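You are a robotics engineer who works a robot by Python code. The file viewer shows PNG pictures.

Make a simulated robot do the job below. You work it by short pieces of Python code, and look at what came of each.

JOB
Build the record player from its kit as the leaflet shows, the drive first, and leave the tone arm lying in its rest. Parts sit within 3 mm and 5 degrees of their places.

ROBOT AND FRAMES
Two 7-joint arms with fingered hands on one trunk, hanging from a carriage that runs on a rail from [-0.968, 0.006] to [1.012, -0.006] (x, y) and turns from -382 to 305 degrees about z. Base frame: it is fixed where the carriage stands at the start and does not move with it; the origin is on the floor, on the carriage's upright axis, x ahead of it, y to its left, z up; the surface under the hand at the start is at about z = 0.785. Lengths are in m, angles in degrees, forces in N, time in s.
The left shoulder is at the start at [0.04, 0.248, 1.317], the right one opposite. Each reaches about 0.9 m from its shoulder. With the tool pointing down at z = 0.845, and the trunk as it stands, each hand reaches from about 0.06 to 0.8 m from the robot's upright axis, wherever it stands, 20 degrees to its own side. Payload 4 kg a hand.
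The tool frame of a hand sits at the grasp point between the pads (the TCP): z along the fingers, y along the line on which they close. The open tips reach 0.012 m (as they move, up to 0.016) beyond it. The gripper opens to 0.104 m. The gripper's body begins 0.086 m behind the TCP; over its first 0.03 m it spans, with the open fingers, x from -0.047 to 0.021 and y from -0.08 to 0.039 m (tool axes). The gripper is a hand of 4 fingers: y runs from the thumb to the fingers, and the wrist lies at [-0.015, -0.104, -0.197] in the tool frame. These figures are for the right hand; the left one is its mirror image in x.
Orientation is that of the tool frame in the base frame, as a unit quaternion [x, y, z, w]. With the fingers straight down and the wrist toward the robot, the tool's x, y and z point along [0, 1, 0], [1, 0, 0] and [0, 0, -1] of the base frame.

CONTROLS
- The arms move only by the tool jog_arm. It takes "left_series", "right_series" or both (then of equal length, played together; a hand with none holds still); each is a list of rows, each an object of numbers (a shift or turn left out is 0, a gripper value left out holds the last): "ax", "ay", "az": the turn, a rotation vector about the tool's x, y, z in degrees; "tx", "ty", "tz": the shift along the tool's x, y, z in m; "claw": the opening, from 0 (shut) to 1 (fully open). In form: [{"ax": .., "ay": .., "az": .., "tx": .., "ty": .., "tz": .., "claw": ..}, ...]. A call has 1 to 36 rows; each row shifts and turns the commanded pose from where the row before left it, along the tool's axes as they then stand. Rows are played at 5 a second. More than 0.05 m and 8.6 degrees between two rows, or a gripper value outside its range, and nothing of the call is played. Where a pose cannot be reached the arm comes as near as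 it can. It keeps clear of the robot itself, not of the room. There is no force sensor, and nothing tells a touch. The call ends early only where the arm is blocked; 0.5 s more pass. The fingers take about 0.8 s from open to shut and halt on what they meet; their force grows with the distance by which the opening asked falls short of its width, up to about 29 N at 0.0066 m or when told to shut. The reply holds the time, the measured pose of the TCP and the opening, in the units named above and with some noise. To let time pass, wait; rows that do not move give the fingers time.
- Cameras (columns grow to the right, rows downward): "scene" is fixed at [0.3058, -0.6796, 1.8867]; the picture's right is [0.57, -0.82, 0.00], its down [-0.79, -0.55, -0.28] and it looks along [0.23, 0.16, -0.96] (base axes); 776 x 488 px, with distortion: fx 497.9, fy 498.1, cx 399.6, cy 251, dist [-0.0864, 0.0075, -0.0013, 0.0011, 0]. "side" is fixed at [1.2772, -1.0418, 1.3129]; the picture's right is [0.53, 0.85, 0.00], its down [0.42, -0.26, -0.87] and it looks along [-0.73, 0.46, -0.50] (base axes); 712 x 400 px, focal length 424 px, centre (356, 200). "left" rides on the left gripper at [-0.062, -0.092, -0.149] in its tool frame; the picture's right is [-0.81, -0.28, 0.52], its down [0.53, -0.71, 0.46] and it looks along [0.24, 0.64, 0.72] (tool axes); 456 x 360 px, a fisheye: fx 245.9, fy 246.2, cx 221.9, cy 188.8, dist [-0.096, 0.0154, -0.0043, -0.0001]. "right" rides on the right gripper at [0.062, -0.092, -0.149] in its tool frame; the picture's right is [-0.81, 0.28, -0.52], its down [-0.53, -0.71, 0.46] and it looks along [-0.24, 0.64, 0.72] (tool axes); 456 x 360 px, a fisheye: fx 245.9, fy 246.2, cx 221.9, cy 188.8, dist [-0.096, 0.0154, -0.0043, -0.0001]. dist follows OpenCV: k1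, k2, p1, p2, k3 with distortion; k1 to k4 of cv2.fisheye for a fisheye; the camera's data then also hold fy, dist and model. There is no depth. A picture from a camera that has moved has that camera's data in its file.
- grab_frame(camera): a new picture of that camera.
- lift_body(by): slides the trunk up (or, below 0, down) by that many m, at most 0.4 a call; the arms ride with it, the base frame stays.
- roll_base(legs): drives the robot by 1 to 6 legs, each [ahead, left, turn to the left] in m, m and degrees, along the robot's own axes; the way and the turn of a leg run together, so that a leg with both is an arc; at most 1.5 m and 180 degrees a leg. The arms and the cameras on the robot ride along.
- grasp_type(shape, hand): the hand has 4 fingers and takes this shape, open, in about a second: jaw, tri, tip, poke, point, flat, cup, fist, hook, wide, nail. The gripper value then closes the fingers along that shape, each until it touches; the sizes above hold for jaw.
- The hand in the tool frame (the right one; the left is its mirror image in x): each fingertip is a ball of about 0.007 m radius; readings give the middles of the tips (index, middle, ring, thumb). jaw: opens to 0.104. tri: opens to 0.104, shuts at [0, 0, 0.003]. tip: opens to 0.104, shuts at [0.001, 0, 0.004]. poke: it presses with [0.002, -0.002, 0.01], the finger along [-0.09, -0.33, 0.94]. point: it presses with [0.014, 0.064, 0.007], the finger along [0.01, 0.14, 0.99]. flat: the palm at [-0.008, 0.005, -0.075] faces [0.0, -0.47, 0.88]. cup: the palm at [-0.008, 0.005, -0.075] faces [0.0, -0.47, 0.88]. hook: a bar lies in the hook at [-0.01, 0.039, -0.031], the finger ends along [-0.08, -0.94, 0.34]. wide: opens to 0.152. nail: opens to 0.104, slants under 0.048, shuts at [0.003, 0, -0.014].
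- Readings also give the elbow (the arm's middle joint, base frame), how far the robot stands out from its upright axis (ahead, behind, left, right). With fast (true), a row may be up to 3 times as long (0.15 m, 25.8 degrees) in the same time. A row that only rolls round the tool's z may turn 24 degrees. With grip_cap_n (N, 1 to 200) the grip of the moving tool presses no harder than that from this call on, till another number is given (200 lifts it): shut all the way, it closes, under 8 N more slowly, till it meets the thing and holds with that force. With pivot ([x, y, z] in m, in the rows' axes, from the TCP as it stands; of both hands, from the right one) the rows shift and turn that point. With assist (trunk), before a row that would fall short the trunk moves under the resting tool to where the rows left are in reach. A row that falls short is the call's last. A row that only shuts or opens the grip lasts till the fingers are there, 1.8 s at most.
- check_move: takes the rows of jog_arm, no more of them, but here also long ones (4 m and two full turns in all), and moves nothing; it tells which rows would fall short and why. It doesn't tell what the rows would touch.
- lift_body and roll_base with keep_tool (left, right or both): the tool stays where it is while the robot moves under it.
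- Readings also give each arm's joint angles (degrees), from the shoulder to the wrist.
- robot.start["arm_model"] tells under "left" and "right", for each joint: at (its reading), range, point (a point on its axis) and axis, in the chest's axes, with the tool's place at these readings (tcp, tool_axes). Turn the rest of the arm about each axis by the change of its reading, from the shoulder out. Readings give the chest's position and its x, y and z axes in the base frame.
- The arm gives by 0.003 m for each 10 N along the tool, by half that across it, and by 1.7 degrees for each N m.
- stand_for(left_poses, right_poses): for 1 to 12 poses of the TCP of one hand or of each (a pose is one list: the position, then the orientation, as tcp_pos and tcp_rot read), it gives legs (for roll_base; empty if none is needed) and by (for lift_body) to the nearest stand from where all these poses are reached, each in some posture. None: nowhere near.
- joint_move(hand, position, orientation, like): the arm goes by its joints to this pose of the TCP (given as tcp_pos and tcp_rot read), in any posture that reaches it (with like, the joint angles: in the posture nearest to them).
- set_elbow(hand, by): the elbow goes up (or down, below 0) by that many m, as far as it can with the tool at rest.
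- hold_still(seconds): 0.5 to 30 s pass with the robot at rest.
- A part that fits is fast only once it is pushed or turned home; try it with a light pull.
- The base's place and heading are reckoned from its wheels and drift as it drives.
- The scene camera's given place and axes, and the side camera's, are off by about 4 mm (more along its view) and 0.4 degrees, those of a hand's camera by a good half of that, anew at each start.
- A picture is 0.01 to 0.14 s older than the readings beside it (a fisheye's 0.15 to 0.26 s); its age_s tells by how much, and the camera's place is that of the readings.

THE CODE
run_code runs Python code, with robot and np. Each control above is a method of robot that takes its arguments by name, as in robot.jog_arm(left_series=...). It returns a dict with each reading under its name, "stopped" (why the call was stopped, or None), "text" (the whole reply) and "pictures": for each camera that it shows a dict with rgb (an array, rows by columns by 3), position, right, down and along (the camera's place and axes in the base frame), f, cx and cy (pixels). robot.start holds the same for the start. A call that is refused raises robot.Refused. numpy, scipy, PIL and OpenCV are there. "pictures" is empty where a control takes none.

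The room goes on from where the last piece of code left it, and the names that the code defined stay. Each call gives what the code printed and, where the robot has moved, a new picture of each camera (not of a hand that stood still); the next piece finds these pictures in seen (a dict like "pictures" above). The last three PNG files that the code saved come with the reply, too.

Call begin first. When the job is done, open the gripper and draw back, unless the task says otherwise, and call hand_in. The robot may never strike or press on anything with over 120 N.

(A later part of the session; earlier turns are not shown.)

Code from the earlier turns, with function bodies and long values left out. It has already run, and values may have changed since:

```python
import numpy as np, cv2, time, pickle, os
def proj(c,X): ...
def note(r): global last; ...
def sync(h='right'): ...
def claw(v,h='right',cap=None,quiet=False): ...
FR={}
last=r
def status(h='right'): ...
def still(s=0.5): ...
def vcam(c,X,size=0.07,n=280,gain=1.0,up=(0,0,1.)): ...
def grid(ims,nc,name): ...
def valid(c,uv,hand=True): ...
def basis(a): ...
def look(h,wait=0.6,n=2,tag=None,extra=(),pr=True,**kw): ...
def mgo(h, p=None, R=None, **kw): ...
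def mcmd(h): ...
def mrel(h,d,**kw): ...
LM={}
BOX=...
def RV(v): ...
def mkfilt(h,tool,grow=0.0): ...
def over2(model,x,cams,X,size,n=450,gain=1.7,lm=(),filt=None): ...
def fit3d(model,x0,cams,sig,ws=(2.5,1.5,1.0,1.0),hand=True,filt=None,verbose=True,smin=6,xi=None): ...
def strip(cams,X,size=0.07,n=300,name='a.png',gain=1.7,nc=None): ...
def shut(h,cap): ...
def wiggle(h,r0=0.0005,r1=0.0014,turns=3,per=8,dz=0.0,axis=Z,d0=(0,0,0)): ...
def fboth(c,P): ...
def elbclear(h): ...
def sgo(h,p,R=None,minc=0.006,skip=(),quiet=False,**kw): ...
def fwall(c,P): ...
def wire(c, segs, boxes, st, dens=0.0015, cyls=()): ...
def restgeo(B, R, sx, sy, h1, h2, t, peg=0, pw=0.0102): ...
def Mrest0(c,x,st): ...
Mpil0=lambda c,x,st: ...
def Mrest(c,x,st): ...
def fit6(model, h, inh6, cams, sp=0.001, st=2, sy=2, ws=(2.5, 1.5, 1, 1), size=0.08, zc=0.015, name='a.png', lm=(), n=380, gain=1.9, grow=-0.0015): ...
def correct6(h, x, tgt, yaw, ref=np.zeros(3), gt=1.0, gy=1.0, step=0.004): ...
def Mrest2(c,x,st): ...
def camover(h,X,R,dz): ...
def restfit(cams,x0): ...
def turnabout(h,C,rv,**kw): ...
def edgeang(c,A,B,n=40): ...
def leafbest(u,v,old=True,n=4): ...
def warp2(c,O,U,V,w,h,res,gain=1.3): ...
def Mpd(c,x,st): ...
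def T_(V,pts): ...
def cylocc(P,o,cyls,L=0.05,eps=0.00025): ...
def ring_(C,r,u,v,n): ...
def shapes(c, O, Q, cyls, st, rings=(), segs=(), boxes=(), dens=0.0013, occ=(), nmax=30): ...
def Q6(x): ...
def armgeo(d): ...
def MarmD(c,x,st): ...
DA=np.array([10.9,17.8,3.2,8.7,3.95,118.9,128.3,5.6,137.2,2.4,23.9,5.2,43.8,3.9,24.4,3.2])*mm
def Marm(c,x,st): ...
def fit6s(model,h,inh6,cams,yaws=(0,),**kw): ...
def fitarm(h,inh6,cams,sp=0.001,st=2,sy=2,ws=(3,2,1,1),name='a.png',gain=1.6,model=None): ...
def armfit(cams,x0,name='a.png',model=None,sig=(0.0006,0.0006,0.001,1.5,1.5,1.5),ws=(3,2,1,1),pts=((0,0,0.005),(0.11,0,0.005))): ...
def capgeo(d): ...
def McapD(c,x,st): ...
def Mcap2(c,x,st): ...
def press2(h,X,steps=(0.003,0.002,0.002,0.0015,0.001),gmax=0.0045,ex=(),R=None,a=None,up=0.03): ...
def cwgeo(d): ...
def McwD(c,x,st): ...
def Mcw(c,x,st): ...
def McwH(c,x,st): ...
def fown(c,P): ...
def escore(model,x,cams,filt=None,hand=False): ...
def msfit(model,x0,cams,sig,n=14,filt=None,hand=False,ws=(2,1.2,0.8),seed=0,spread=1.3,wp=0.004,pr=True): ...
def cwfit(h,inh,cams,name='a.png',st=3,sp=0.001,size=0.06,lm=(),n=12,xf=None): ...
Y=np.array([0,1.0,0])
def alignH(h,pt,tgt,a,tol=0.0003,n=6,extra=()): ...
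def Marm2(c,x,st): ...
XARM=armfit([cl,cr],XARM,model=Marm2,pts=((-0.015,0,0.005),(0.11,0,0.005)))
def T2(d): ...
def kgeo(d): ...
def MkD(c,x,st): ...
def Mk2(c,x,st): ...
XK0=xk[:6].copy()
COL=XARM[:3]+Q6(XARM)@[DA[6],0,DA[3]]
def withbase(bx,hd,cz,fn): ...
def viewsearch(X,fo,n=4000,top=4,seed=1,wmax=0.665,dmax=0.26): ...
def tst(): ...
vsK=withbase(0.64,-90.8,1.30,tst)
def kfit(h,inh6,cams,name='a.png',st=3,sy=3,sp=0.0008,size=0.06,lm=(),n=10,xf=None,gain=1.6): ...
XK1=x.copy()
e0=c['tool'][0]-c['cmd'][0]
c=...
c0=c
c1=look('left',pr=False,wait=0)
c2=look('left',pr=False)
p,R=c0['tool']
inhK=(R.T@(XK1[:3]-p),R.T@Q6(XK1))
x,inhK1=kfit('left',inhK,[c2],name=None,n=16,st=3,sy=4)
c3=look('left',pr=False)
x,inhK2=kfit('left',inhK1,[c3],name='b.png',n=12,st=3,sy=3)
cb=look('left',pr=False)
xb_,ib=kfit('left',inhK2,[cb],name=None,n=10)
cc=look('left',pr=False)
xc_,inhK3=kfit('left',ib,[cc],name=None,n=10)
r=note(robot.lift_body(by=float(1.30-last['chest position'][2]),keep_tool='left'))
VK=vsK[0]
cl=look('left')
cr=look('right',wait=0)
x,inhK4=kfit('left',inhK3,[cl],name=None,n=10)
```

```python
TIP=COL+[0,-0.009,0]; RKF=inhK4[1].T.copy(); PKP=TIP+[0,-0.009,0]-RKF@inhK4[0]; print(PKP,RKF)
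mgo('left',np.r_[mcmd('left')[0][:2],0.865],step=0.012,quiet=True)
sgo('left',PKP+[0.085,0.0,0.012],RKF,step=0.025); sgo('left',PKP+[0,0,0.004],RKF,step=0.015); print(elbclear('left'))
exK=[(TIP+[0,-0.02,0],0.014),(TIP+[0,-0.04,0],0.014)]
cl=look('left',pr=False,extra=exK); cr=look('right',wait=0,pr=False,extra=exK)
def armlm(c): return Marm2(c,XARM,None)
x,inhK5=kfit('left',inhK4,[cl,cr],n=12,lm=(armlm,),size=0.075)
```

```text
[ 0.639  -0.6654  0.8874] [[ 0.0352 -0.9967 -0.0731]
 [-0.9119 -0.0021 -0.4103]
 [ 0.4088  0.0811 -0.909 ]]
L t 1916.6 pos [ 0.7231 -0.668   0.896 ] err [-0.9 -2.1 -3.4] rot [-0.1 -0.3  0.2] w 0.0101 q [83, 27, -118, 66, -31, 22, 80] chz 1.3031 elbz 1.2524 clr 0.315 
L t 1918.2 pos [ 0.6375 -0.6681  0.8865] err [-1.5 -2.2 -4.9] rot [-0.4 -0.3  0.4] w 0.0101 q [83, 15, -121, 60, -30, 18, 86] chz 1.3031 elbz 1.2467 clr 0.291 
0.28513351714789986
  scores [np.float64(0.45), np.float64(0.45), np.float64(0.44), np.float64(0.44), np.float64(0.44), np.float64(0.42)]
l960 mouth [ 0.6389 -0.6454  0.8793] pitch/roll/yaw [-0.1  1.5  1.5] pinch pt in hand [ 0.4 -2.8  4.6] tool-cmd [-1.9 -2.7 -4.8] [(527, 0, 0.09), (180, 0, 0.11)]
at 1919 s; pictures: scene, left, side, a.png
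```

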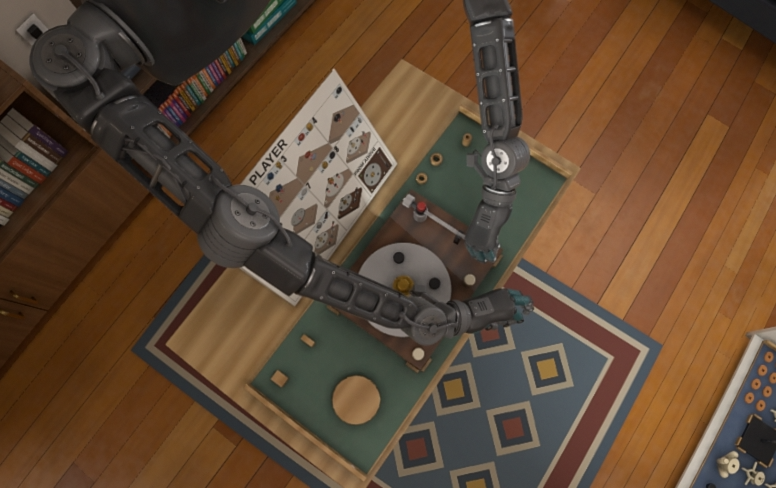

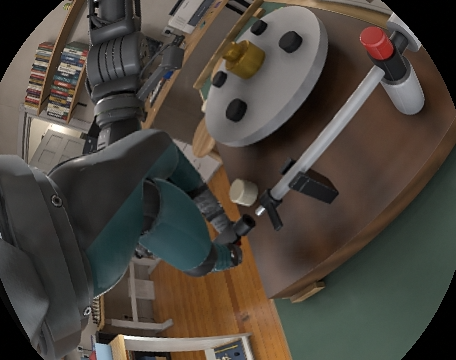

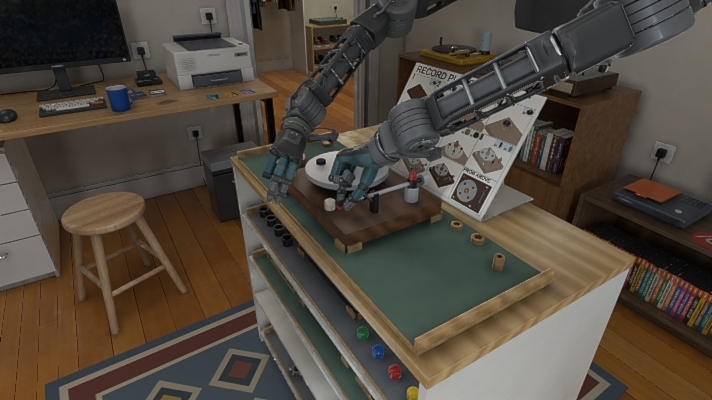

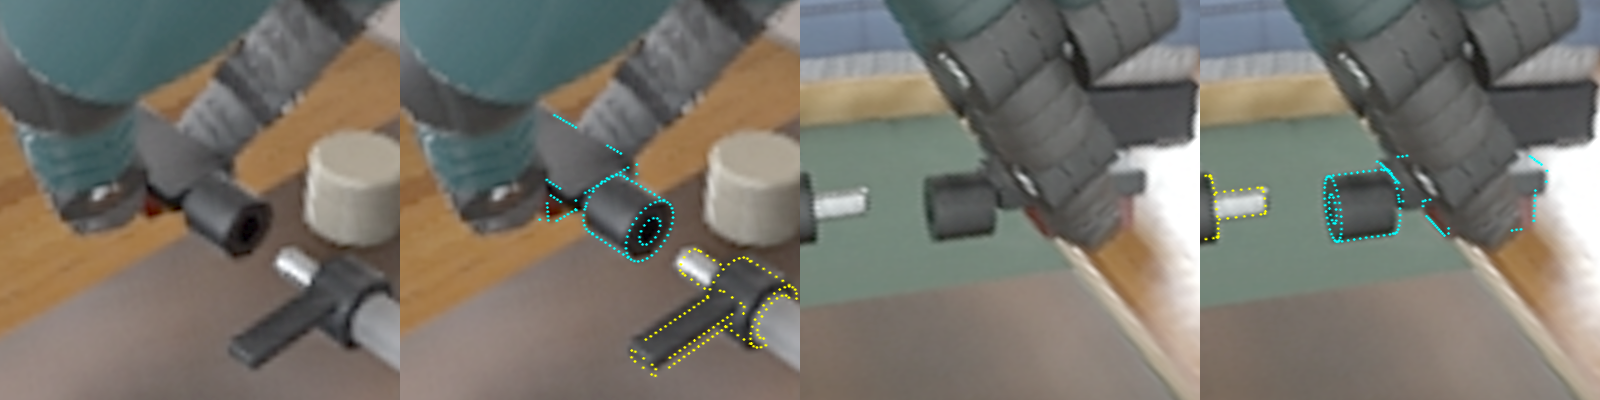

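```python
def headfit(cams,x0=None,hide=None,name=None):
    x0=XARM if x0 is None else x0; p,R=cams[0]['tool']; f0=mkfilt('left',(p,R),0)
    def fl(c,P):
        k=(P[:,1]<-0.53)&f0(c,P)&(np.hypot(P[:,1]+0.5966,0)>0.011)
        if c.get('cam')=='right': k&=valid(c,proj(c,P),True)
        if hide is not None: k&=~cylocc(P,c['position'],[hide])
        return k
    x=fit3d(Marm2,x0,cams,[0.0004,0.0006,0.0004,0.5,1.5,0.6],hand=False,filt=fl,ws=(2,1.2,0.8),verbose=False)
    Q=Q6(x); col=x[:3]+Q@[DA[6],0,DA[3]]; tip=x[:3]+Q@[DA[8],0,DA[3]]
    print('head: collar',col,'tip',tip,x[3:].round(2))
    if name: grid(over2(Marm2,x,cams,col,0.05,n=400,filt=fl,gain=1.6),4,name)
    return x,col,tip
xh,colh,tiph=headfit([cl,cr],name='b.png')
for k in ('l928','l932','l936','l942','l950','l952','l953','l954','l955','l958','l960'):
    c=FR[k]
    if 'tool' not in c: continue
    if k in('l928',): O=XK0
    elif k in('l932','l936'): O=np.r_[0.8532,-0.5546,0.8006,0,0,0.3]
    elif k in ('l954','l955','l958','l960'): O=None
    else: O=XK1
    p,R=c['tool']; i6=(R.T@(O[:3]-p),R.T@Q6(O)) if O is not None else inhK4
    kfit('left',i6,[c],name=None,n=6,st=4,sy=3)
```

```text
head: collar [ 0.6422 -0.6243  0.8819] tip [ 0.6422 -0.6332  0.8819] [ -0.23  -2.18 -89.75]
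  scores [np.float64(0.52), np.float64(0.52), np.float64(0.52), np.float64(0.51), np.float64(0.51), np.float64(0.27)]
l928 mouth [ 0.8503 -0.5559  0.8009] pitch/roll/yaw [-0.8  0.8 -0.4] pinch pt in hand [-1.1  0.5  4.2] tool-cmd [ 0.4 -2.1 -1.3] [(449, 0, 0.09)]
  scores [np.float64(0.55), np.float64(0.55), np.float64(0.55), np.float64(0.54), np.float64(0.45), np.float64(0.29)]
l932 mouth [ 0.8532 -0.5545  0.8004] pitch/roll/yaw [-0.3 -0.3  0.6] pinch pt in hand [-1.9 -2.2  6.1] tool-cmd [ 1.1 -0.7 -4.1] [(397, 0, 0.09)]
  scores [np.float64(0.51), np.float64(0.51), np.float64(0.5), np.float64(0.37), np.float64(0.32), np.float64(0.27)]
l936 mouth [ 0.8531 -0.5548  0.8006] pitch/roll/yaw [-0.4  0.9  1.1] pinch pt in hand [-0.7 -1.8  4.8] tool-cmd [ 0.8 -1.4 -1.8] [(435, 0, 0.09)]
  scores [np.float64(0.56), np.float64(0.56), np.float64(0.55), np.float64(0.55), np.float64(0.38), np.float64(0.31)]
l942 mouth [ 0.8551 -0.5559  0.8008] pitch/roll/yaw [-1.1  0.5 -1. ] pinch pt in hand [-4.1 -3.6 14.7] tool-cmd [ 0.5 -1.4 -4.3] [(383, 0, 0.09)]
  scores [np.float64(0.52), np.float64(0.51), np.float64(0.5), np.float64(0.45), np.float64(0.28), np.float64(0.24)]
l950 mouth [ 0.8553 -0.5559  0.8006] pitch/roll/yaw [-1.1  0.7 -1.4] pinch pt in hand [ 0.4 -2.4  4.5] tool-cmd [ 0.6 -1.7 -2.3] [(470, 0, 0.09)]
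  scores [np.float64(0.54), np.float64(0.54), np.float64(0.54), np.float64(0.54), np.float64(0.27), np.float64(0.26)]
l952 mouth [ 0.8553 -0.5557  0.8009] pitch/roll/yaw [-0.3  0.4 -1.4] pinch pt in hand [ 0.8 -2.5  4.1] tool-cmd [ 0.4 -1.3 -2.4] [(445, 0, 0.09)]
  scores [np.float64(0.53), np.float64(0.51), np.float64(0.51), np.float64(0.38), np.float64(0.2), np.float64(0.19)]
l953 mouth [ 0.8541 -0.5555  0.8015] pitch/roll/yaw [-0.8 -2.8 -1. ] pinch pt in hand [ 0.6 -1.9  3.4] tool-cmd [-0.1 -1.6 -2.1] [(393, 0, 0.09)]
  scores [np.float64(0.54), np.float64(0.54), np.float64(0.54), np.float64(0.52), np.float64(0.48), np.float64(0.24)]
l954 mouth [ 0.8556 -0.555   0.8058] pitch/roll/yaw [-0.9 -2.2 -1.6] pinch pt in hand [ 0.5 -2.8  3.1] tool-cmd [ 0.2 -1.2 -4.1] [(391, 0, 0.09)]
  scores [np.float64(0.55), np.float64(0.54), np.float64(0.54), np.float64(0.48), np.float64(0.44), np.float64(0.25)]
l955 mouth [ 0.8555 -0.5551  0.8057] pitch/roll/yaw [-1.2 -1.8 -1.4] pinch pt in hand [ 0.6 -2.8  3.1] tool-cmd [ 0.2 -1.3 -4.1] [(383, 0, 0.09)]
  scores [np.float64(0.54), np.float64(0.52), np.float64(0.52), np.float64(0.52), np.float64(0.51), np.float64(0.26)]
l958 mouth [ 0.854  -0.555   0.8104] pitch/roll/yaw [-0.9 -4.1 -1.6] pinch pt in hand [ 0.5 -3.   3.1] tool-cmd [-1.7 -1.3 -3.5] [(393, 0, 0.09)]
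  scores [np.float64(0.53), np.float64(0.52), np.float64(0.51), np.float64(0.51), np.float64(0.46), np.float64(0.35)]
l960 mouth [ 0.6393 -0.645   0.8807] pitch/roll/yaw [ 0.9 -6.1  1.7] pinch pt in hand [ 0.5 -2.9  3.5] tool-cmd [-1.9 -2.7 -4.8] [(527, 0, 0.09)]
at 1919 s; pictures: b.png
```

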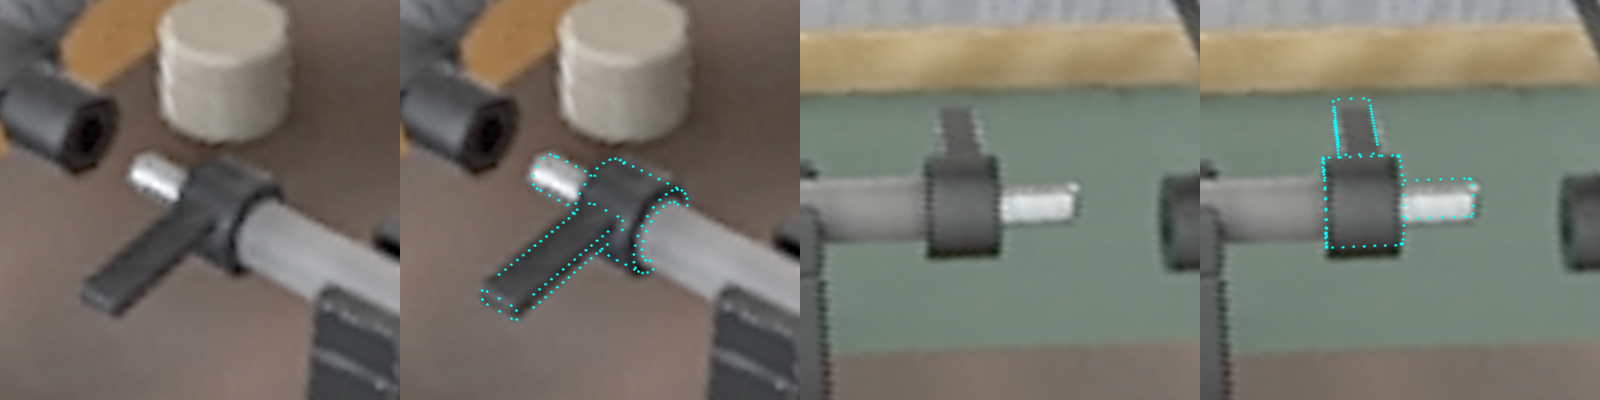

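```python
DA[7]=0.0061; DA[9]=0.00235; DA[15]=0.004
xh,colh,tiph=headfit([cl,cr],name='b.png')
ims=[]
p,R=cl['tool']; f0=mkfilt('left',(p,R),-0.001); flk=lambda c,P:f0(c,P)
res=[]
for ro in (-6,-3,0,3,6):
    xi=x.copy(); xi[4]=ro
    xx=fit3d(Mk2,xi,[cl,cr],[0.0007]*3+[2,0.01,2],hand=False,filt=flk,ws=(1.5,1,0.8),verbose=False); res.append(xx)
    print(ro,xx.round(4),round(escore(Mk2,xx,[cl],flk),2),round(escore(Mk2,xx,[cr],flk),2))
for c in (cl,cr):
    ims.append(vcam(c,x[:3]+[0,-0.017,0],0.048,420,1.8)['rgb'])
    for xx in (res[0],res[2],res[4]): ims+=over2(Mk2,xx,[c],x[:3]+[0,-0.017,0],0.048,n=420,gain=1.8)[1:]
grid(ims,4,'a.png')
```

```text
head: collar [ 0.6421 -0.6242  0.8817] tip [ 0.6422 -0.6331  0.8817] [ -0.15  -1.56 -89.75]
-6 [ 0.6391 -0.6452  0.8793 -0.4733 -6.     -0.5637] 0.39 0.55
-3 [ 0.6393 -0.6453  0.8792  0.1483 -3.      0.167 ] 0.37 0.56
0 [ 0.6394 -0.6454  0.8792 -0.0034  0.      0.433 ] 0.4 0.52
3 [ 0.6391 -0.6454  0.8793  0.2985  2.9999  0.422 ] 0.44 0.5
6 [ 0.639  -0.6453  0.8794  0.64    5.9999  0.6851] 0.41 0.47
at 1919 s; pictures: b.png, a.png
```

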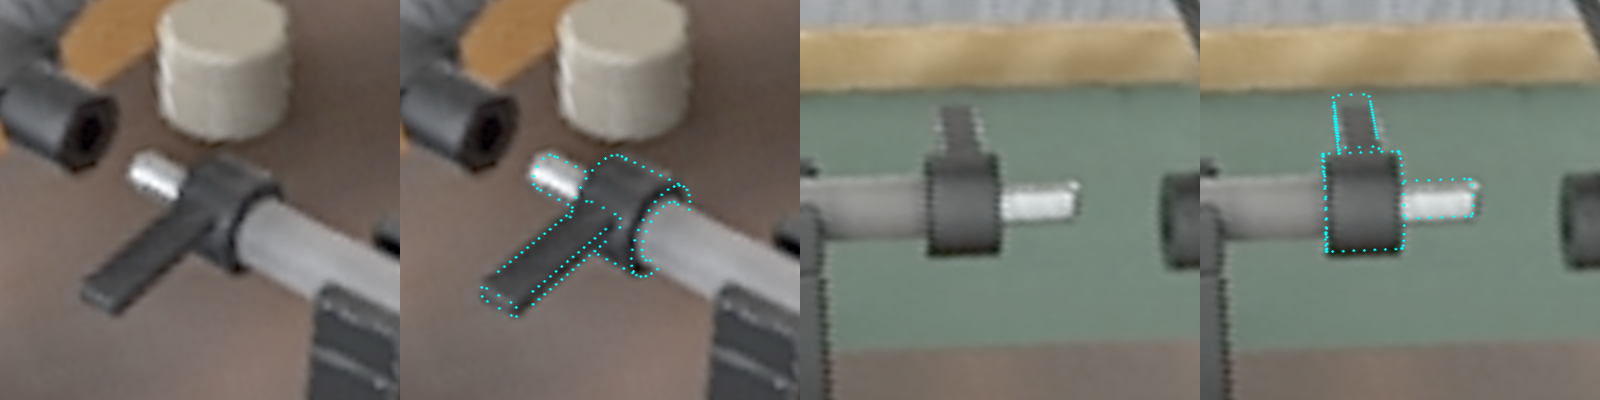

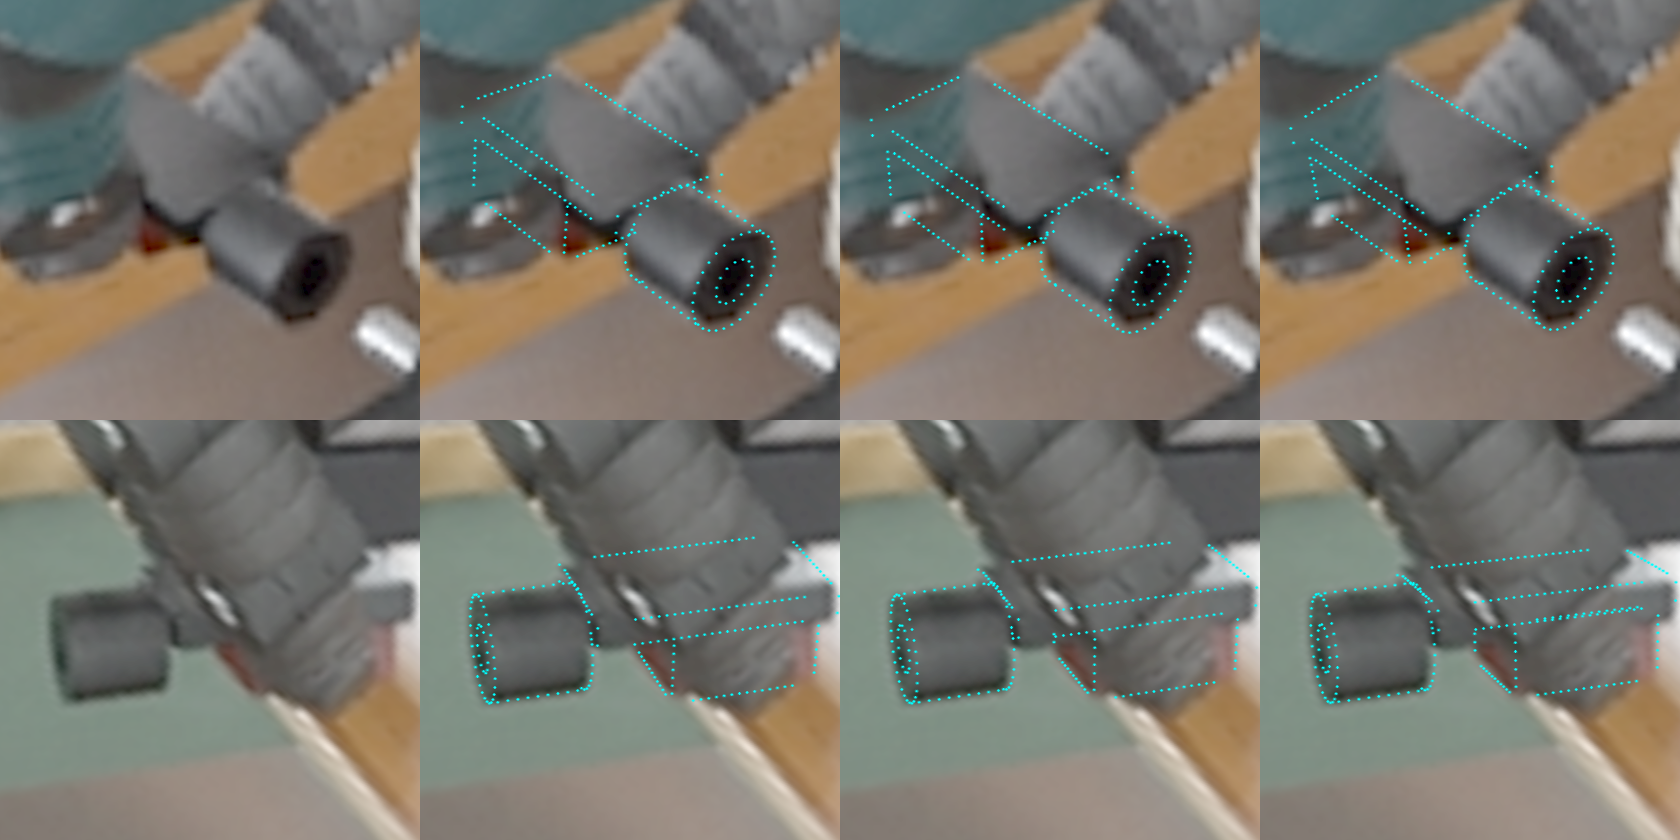

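```python
def rotcam(c,a,b):
    d=dict(c); Q=RV(a*np.asarray(c['right'])+b*np.asarray(c['down']))
    for k in ('right','down','along'): d[k]=Q@np.asarray(c[k])
    for k in [k for k in d if k in('R','_R','camR')]: d.pop(k)
    return d
def Mhead(c,x,st):
    rh,hh,rho,zt,rt,c0,c1,rc,xf,rf,xs,rs,xr,rr,yl,zl=DA
    cy=[((0.108,0,zt),(c0,0,zt),rt,(0,0)),((c0,0,zt),(c1,0,zt),rc)]+([((c1,0,zt),(xf,0,zt),rf,(0,1))] if STUBVIS else [])
    cm=(c0+c1)/2
    return shapes(c,x[:3],Q6(x),cy,st,occ=[((cm,0.004,zt+zl),(cm,yl,zt+zl),0.003)]+([] if STUBVIS else [((c1+0.001,0,zt),(c1+0.012,0,zt),0.0061)]),dens=0.0007)
STUBVIS=True
def regcam(c,xh,pr=True):
    # small turn of the camera that puts the head model on the picture
    o=np.asarray(c['position']); col=xh[:3]+Q6(xh)@[DA[6],0,DA[3]]; d=col-o; D=np.linalg.norm(d); u,v,_=basis(d/D)
    M=lambda c_,y,st: Mhead(c_,np.r_[xh[:3]+y[0]*u+y[1]*v,xh[3:]],st)
    y=fit3d(M,[0,0],[c],[0.002,0.002],hand=False,ws=(2,1.2,0.8),verbose=False); s=y[0]*u+y[1]*v
    d_=dict(c); d_['position']=o-s
    if pr: print('  reg',c['tag'],(s*1e3).round(2))
    return d_
XH=np.r_[0.6417,-0.4960,0.8727,0,0,-89.8]; colh=XH[:3]+Q6(XH)@[DA[6],0,DA[3]]; tiph=XH[:3]+Q6(XH)@[DA[8],0,DA[3]]; print(colh,tiph)
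def hl(c): return Mhead(c,XH,None)
cl2,cr2=regcam(cl,XH),regcam(cr,XH)
x,inhK5=kfit('left',inhK4,[cl2,cr2],n=14,lm=(hl,),size=0.075,st=3)
print('mouth-tip',((x[:3]-tiph)*1e3).round(2))
```

```text
[ 0.6421 -0.6243  0.8814] [ 0.6422 -0.6332  0.8814]
  reg l960 [ 0.04 -0.2   0.1 ]
  reg r961 [-0.1   0.16 -0.27]
  scores [np.float64(0.53), np.float64(0.53), np.float64(0.52), np.float64(0.52), np.float64(0.52), np.float64(0.52)]
l960 mouth [ 0.6389 -0.6452  0.8796] pitch/roll/yaw [-0.8 -3.3  0.4] pinch pt in hand [ 0.5 -2.1  4. ] tool-cmd [-1.9 -2.7 -4.8] [(527, 0, 0.09), (180, 0, 0.11)]
mouth-tip [ -3.25 -12.01  -1.78]
at 1919 s; pictures: a.png
```

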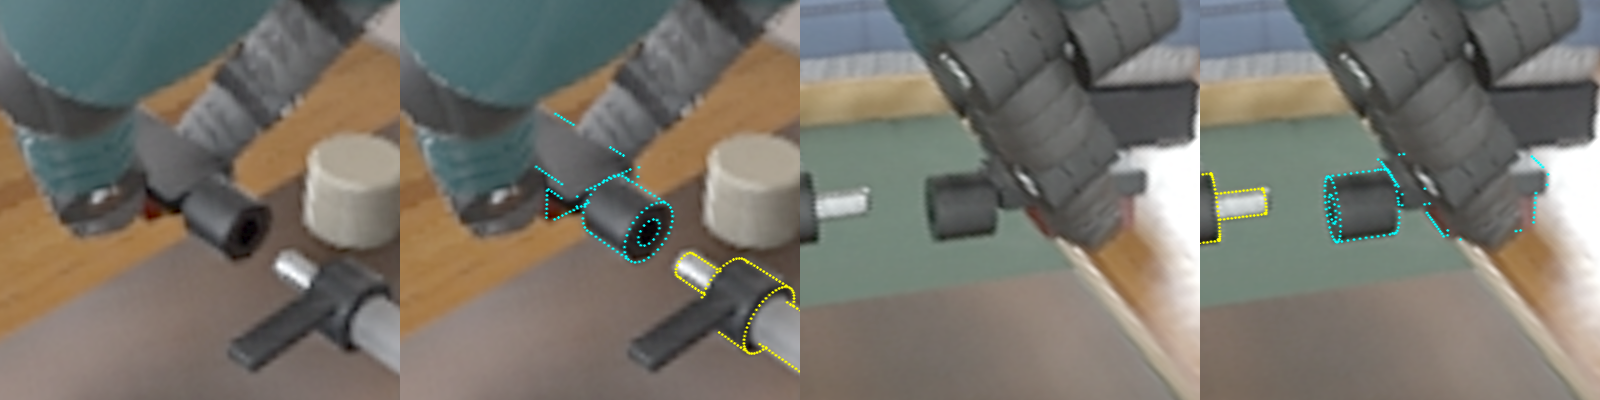

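```python
def kmeas(inh,name='a.png',n=8,size=0.06,st=2,**kw):
    cl=look('left',pr=False,extra=exK); cr=look('right',wait=0,pr=False,extra=exK)
    cl2,cr2=regcam(cl,XH),regcam(cr,XH); x,i=kfit('left',inh,[cl2,cr2],n=n,lm=(hl,),size=size,st=st,sy=2,name=name,**kw)
    print('   mouth-tip',((x[:3]-tiph)*1e3).round(2),last['left_width']); return x,i,cl2,cr2
inhK=inhK5
for i in range(4):
    e=tiph+[0,-0.003,0]-x[:3]
    if i and np.hypot(e[0],e[2])<0.0004 and abs(e[1])<0.001: break
    mrel('left',e*(1 if np.abs(e[[0,2]]).max()>0.001 else 0.6),step=0.003,quiet=True,check=False)
    x,inhK,cl2,cr2=kmeas(inhK)
```

```text
reg l962 [-0.18  0.2   0.01]
  reg r963 [-0.04  0.16 -0.12]
  scores [np.float64(0.49), np.float64(0.48), np.float64(0.48), np.float64(0.48), np.float64(0.47), np.float64(0.46)]
l962 mouth [ 0.6427 -0.6365  0.8818] pitch/roll/yaw [-0.6 -5.4 -0. ] pinch pt in hand [ 0.4 -1.8  4.1] tool-cmd [-1.3 -3.  -4.4] [(476, 0, 0.08), (194, 0, 0.1)]
   mouth-tip [ 0.54 -3.3   0.42] 0.0101
  reg l964 [-0.07  0.12 -0.03]
  reg r965 [-0.11  0.18 -0.29]
  scores [np.float64(0.52), np.float64(0.51), np.float64(0.51), np.float64(0.51), np.float64(0.5), np.float64(0.47)]
l964 mouth [ 0.6428 -0.6365  0.8819] pitch/roll/yaw [-0.5 -6.6 -0.4] pinch pt in hand [ 0.5 -1.7  4.1] tool-cmd [-1.1 -3.1 -4.2] [(476, 0, 0.09), (196, 0, 0.1)]
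   mouth-tip [ 0.6  -3.26  0.48] 0.0101
  reg l966 [-0.05 -0.26  0.24]
  reg r967 [ 0.    0.2  -0.03]
  scores [np.float64(0.52), np.float64(0.52), np.float64(0.52), np.float64(0.51), np.float64(0.51), np.float64(0.51)]
l966 mouth [ 0.6421 -0.6357  0.8817] pitch/roll/yaw [-0.3 -7.2 -0.5] pinch pt in hand [ 0.3 -1.5  4.5] tool-cmd [-1.3 -2.5 -3.8] [(480, 0, 0.09), (194, 0, 0.11)]
   mouth-tip [-0.12 -2.47  0.3 ] 0.0101
at 1922 s; pictures: scene, left, side, a.png
```

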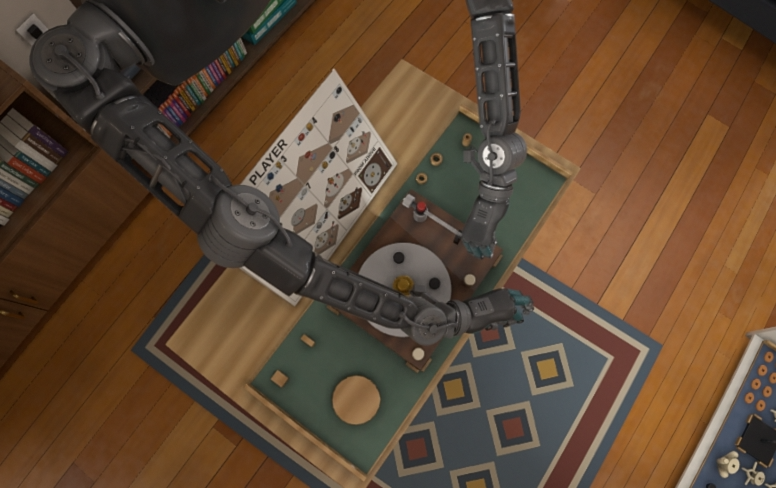

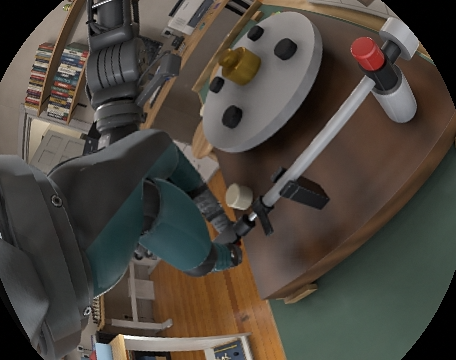

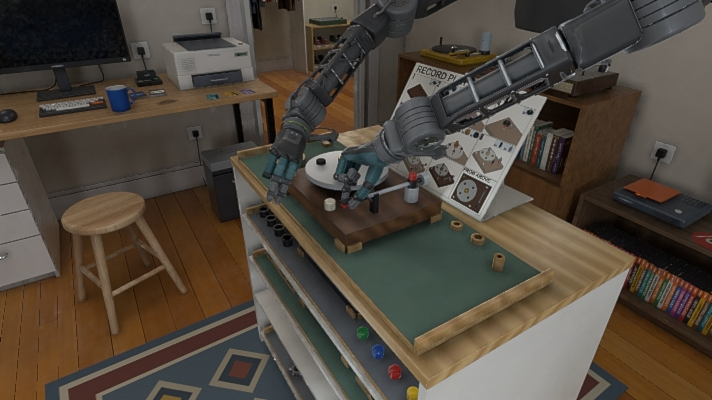

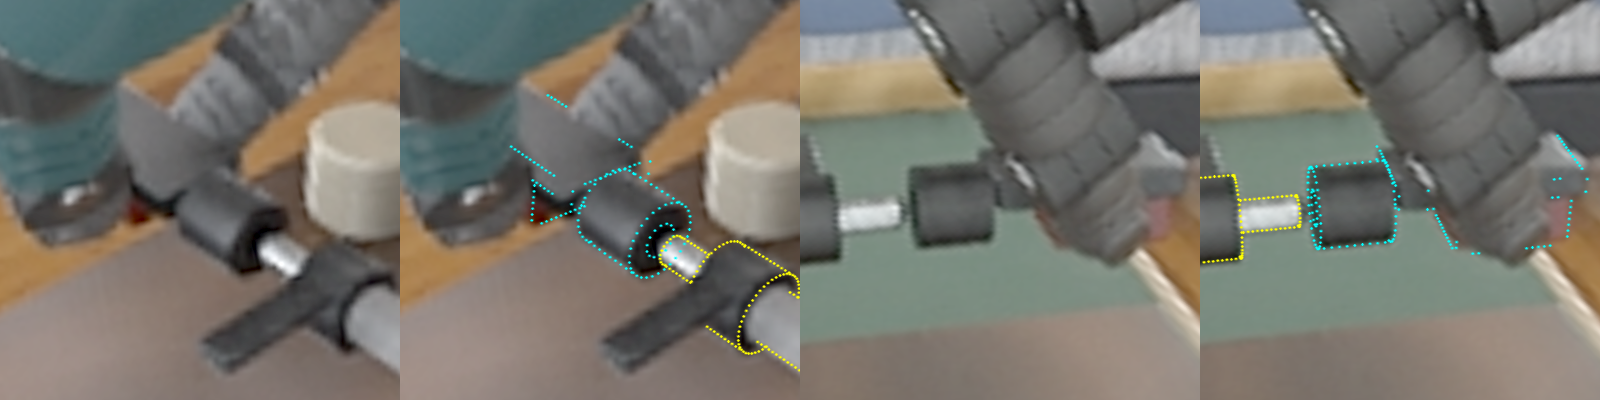

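```python
e0=cl2['tool'][0]-cl2['cmd'][0]
wiggle('left',r0=0.0002,r1=0.0007,dz=0.005,axis=-Y,d0=(0,0,-0.0001))
STUBVIS=False
x,inhK,cl2,cr2=kmeas(inhK,n=10,sp=0.001); print(((cl2['tool'][0]-cl2['cmd'][0]-e0)*1e3).round(1))
```

```text
reg l968 [-0.17  0.35 -0.13]
  reg r969 [-0.16  0.13 -0.39]
  scores [np.float64(0.49), np.float64(0.48), np.float64(0.48), np.float64(0.47), np.float64(0.47), np.float64(0.46)]
l968 mouth [ 0.6429 -0.6311  0.8814] pitch/roll/yaw [-0.5 -7.8 -2.1] pinch pt in hand [ 0.4 -1.4  4.4] tool-cmd [-1.  -2.9 -4.1] [(472, 0, 0.09), (189, 0, 0.07)]
   mouth-tip [0.72 2.07 0.03] 0.0101
[ 0.3 -0.4 -0.3]
at 1928 s; pictures: scene, left, side, a.png
```

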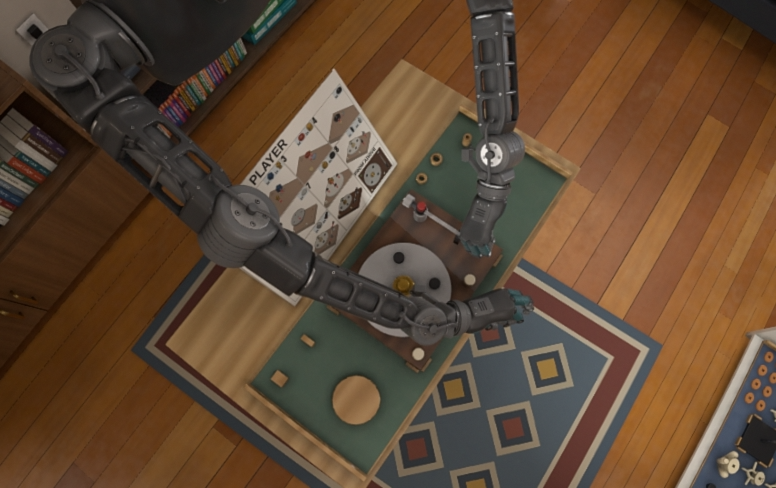

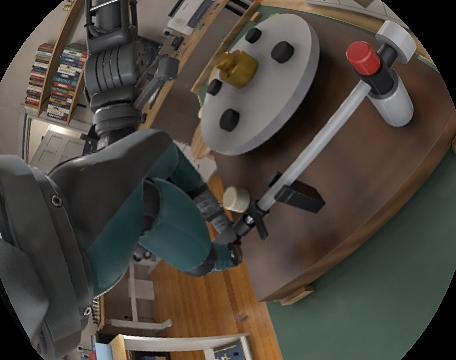

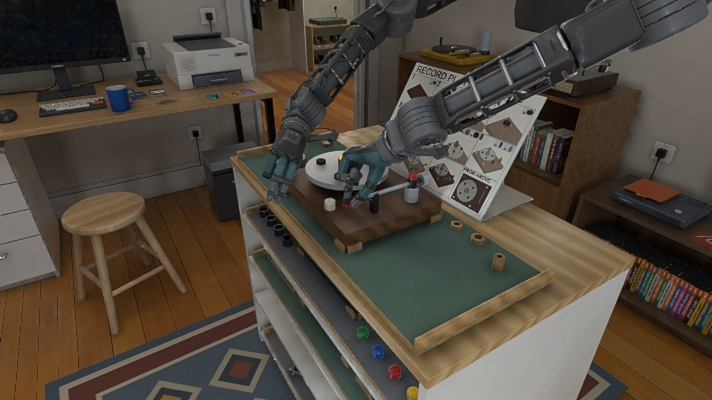

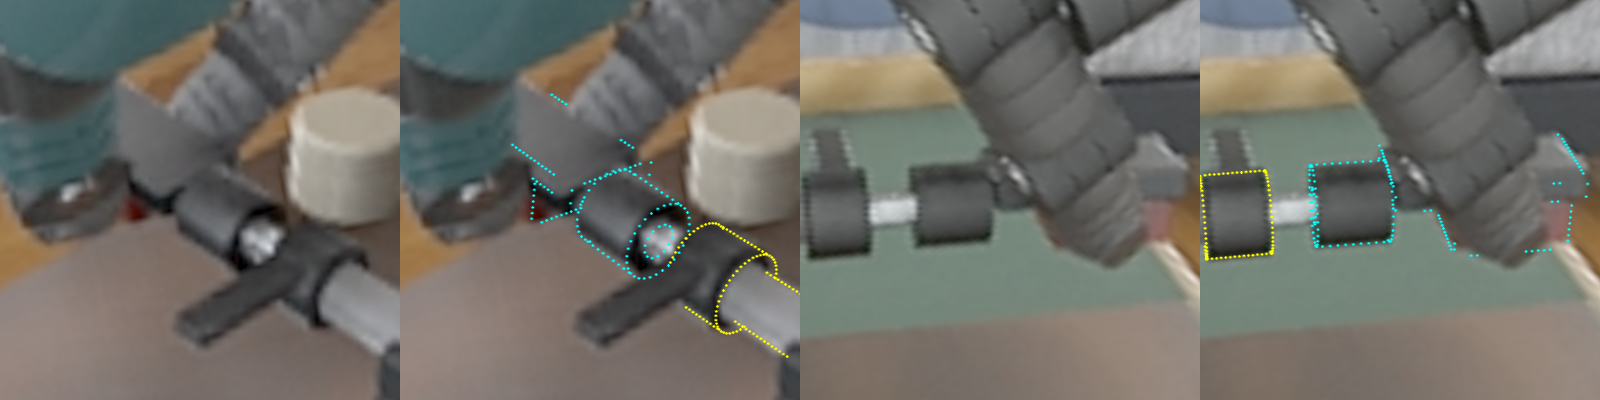

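```python
inhK=inhK5
for d in (0.0025,0.0025):
    mrel('left',[-0.0001,d,0],step=0.0013,quiet=True,check=False)
    x,_,cl2,cr2=kmeas(inhK,n=8,sp=0.001); g=cl2['tool'][0]-cl2['cmd'][0]-e0; print('give',(g*1e3).round(1),'gap',round((colh[1]-x[1])*1e3,1))
    if g[1]<-0.0015: break
```

```text
reg l970 [ 0.16 -0.43  0.22]
  reg r971 [-0.15  0.13 -0.38]
  scores [np.float64(0.56), np.float64(0.56), np.float64(0.56), np.float64(0.55), np.float64(0.53), np.float64(0.53)]
l970 mouth [ 0.6423 -0.6279  0.8815] pitch/roll/yaw [-0.6 -2.8  1. ] pinch pt in hand [ 0.4 -1.9  4. ] tool-cmd [-0.5 -2.4 -4.1] [(465, 1, 0.1), (194, 0, 0.09)]
   mouth-tip [0.1  5.27 0.14] 0.0101
give [ 0.8  0.1 -0.3] gap 3.6
  reg l972 [-0.28  0.33 -0.03]
  reg r973 [-0.17  0.1  -0.41]
  scores [np.float64(0.48), np.float64(0.46), np.float64(0.45), np.float64(0.45), np.float64(0.43), np.float64(0.41)]
l972 mouth [ 0.6441 -0.6259  0.8811] pitch/roll/yaw [-2.  -0.6 -2.5] pinch pt in hand [ 0.6 -2.7  4.4] tool-cmd [-0.7 -2.4 -3.7] [(463, 1, 0.1), (185, 0, 0.07)]
   mouth-tip [ 1.93  7.34 -0.33] 0.0101
give [0.6 0.1 0.1] gap 1.6
at 1931 s; pictures: scene, left, side, a.png
```

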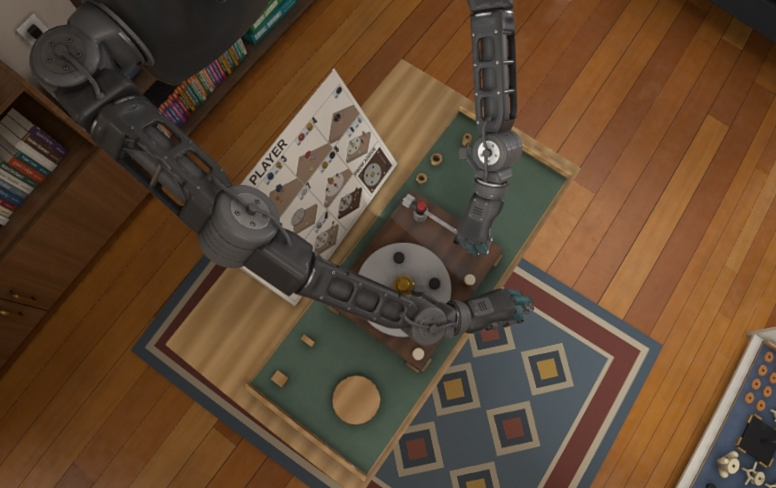

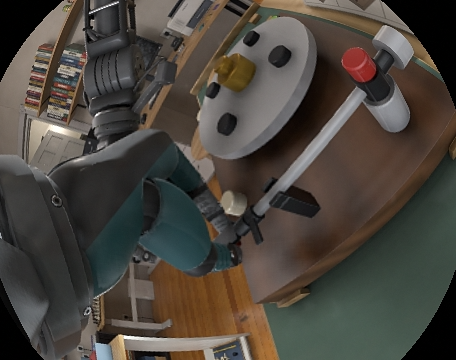

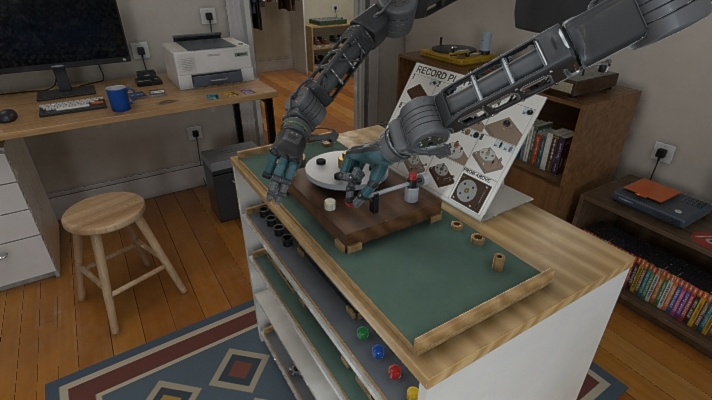

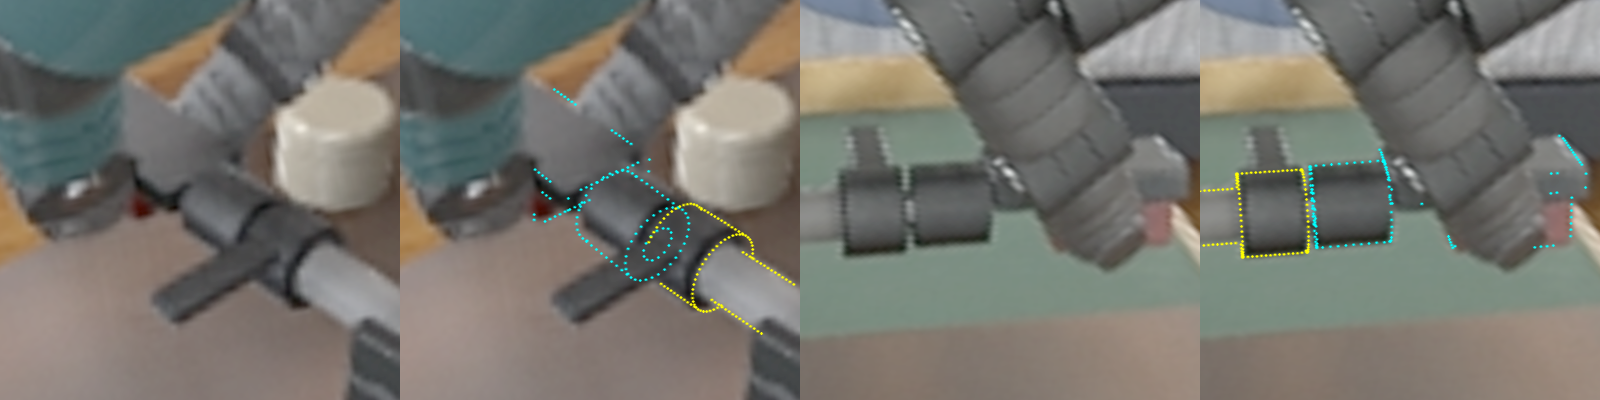

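```python
PKH,RKH=mcmd('left'); cKH=cl2
claw(0.017/0.104,'left',cap=3,quiet=True); still(0.5); ra=look('right',wait=0,pr=False,extra=exK); la=look('left',wait=0,pr=False,extra=exK)
claw(0.032/0.104,'left',cap=3,quiet=True); still(1.0); rb=look('right',wait=0,pr=False,extra=exK); lb=look('left',wait=0,pr=False,extra=exK)
strip([la,ra,lb,rb],colh+[0,-0.015,0],0.07,420,'a.png',1.7)
```

```text
at 1935 s; pictures: scene, left, side, a.png
```

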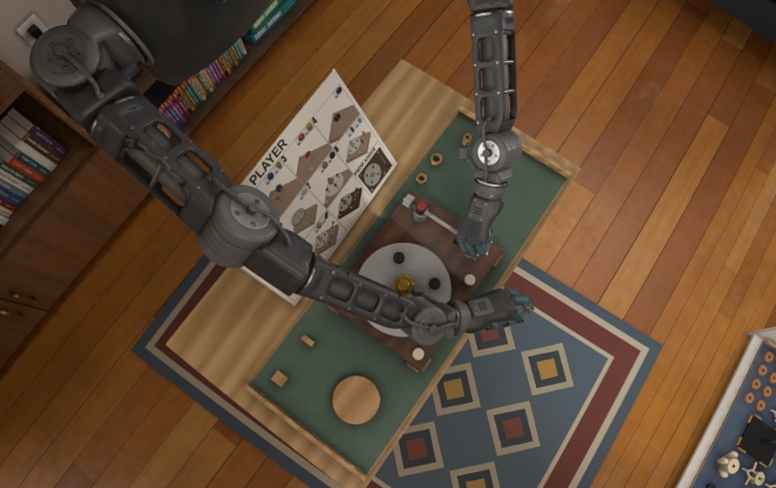

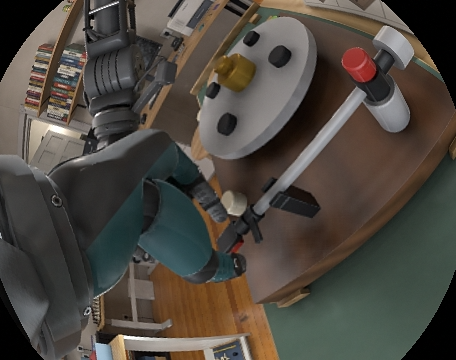

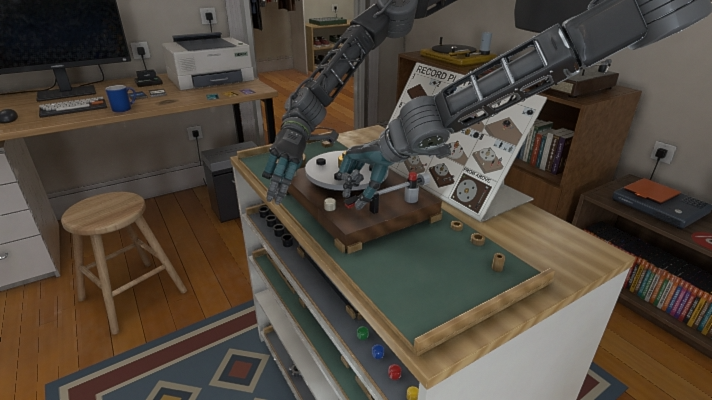

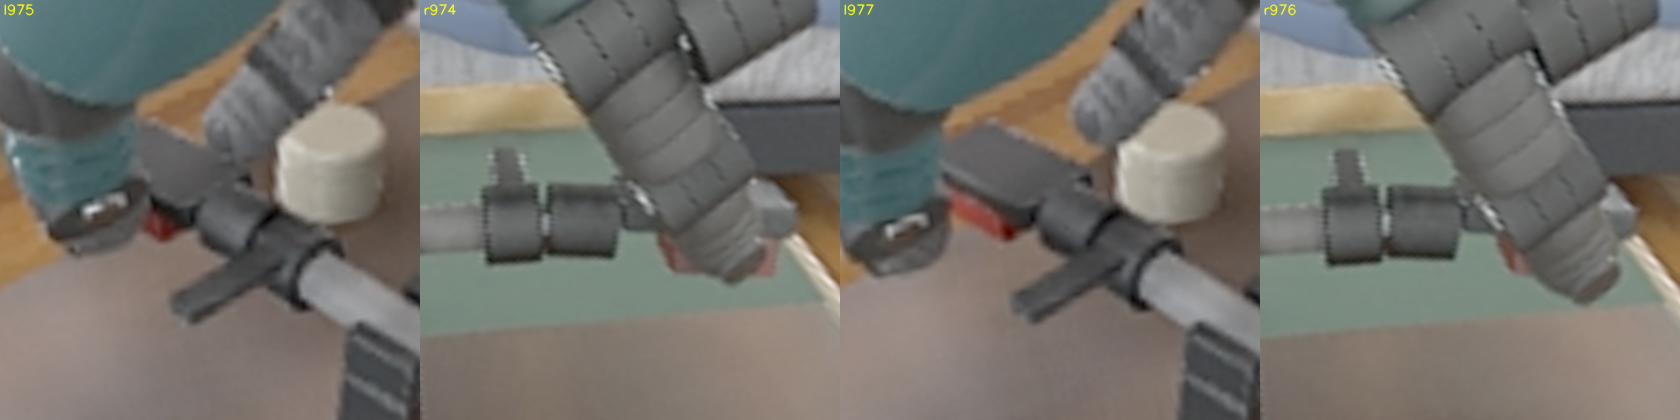

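```python
mrel('left',[0,0,0.026],step=0.009,quiet=True)
cl=look('left',pr=False,extra=exK); cr=look('right',wait=0,pr=False,extra=exK); cl2,cr2=regcam(cl,XH),regcam(cr,XH)
headocc=[(colh+[0,0.0094,0],colh,0.0063),(colh+[0.004,0.0047,0.004],colh+[0.0244,0.0047,0.004],0.003)]
def flfree(c,P): return fboth(c,P)&~cylocc(P,c['position'],headocc,L=0.03)
def kfree(cams,x0,name='a.png',sig=(0.0005,0.001,0.0005,3,4,3),n=14):
    x=msfit(Mk2,x0,cams,sig,n=n,filt=flfree); print('cart',x[:3],'pitch/roll/yaw',x[3:].round(1),'gap',round((colh[1]-x[1])*1e3,1))
    if name: grid(over2(Mk2,x,cams,x[:3]+Q6(x)@[0,-0.017,0],0.052,n=420,filt=flfree,gain=1.7),2*min(2,len(cams)),name)
    return x
xf=kfree([cl2,cr2],np.r_[colh+[0,-0.0014,0],7,0,0])
for c in (cl2,cr2): kfree([c],xf,name=None,n=6)
```

```text
reg l978 [-0.73  0.13  0.45]
  reg r979 [-0.36  0.14 -0.85]
  scores [np.float64(0.56), np.float64(0.56), np.float64(0.55), np.float64(0.55), np.float64(0.54), np.float64(0.53)]
cart [ 0.642  -0.6258  0.8816] pitch/roll/yaw [6.4 4.6 0.8] gap 1.5
  scores [np.float64(0.6), np.float64(0.6), np.float64(0.6), np.float64(0.59), np.float64(0.51), np.float64(0.45)]
cart [ 0.6417 -0.6259  0.8818] pitch/roll/yaw [7.3 7.4 0.1] gap 1.6
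  scores [np.float64(0.63), np.float64(0.63), np.float64(0.62), np.float64(0.62), np.float64(0.62), np.float64(0.53)]
cart [ 0.6419 -0.6256  0.8817] pitch/roll/yaw [ 5.3  4.8 -2.4] gap 1.3
at 1936 s; pictures: scene, left, side, a.png
```

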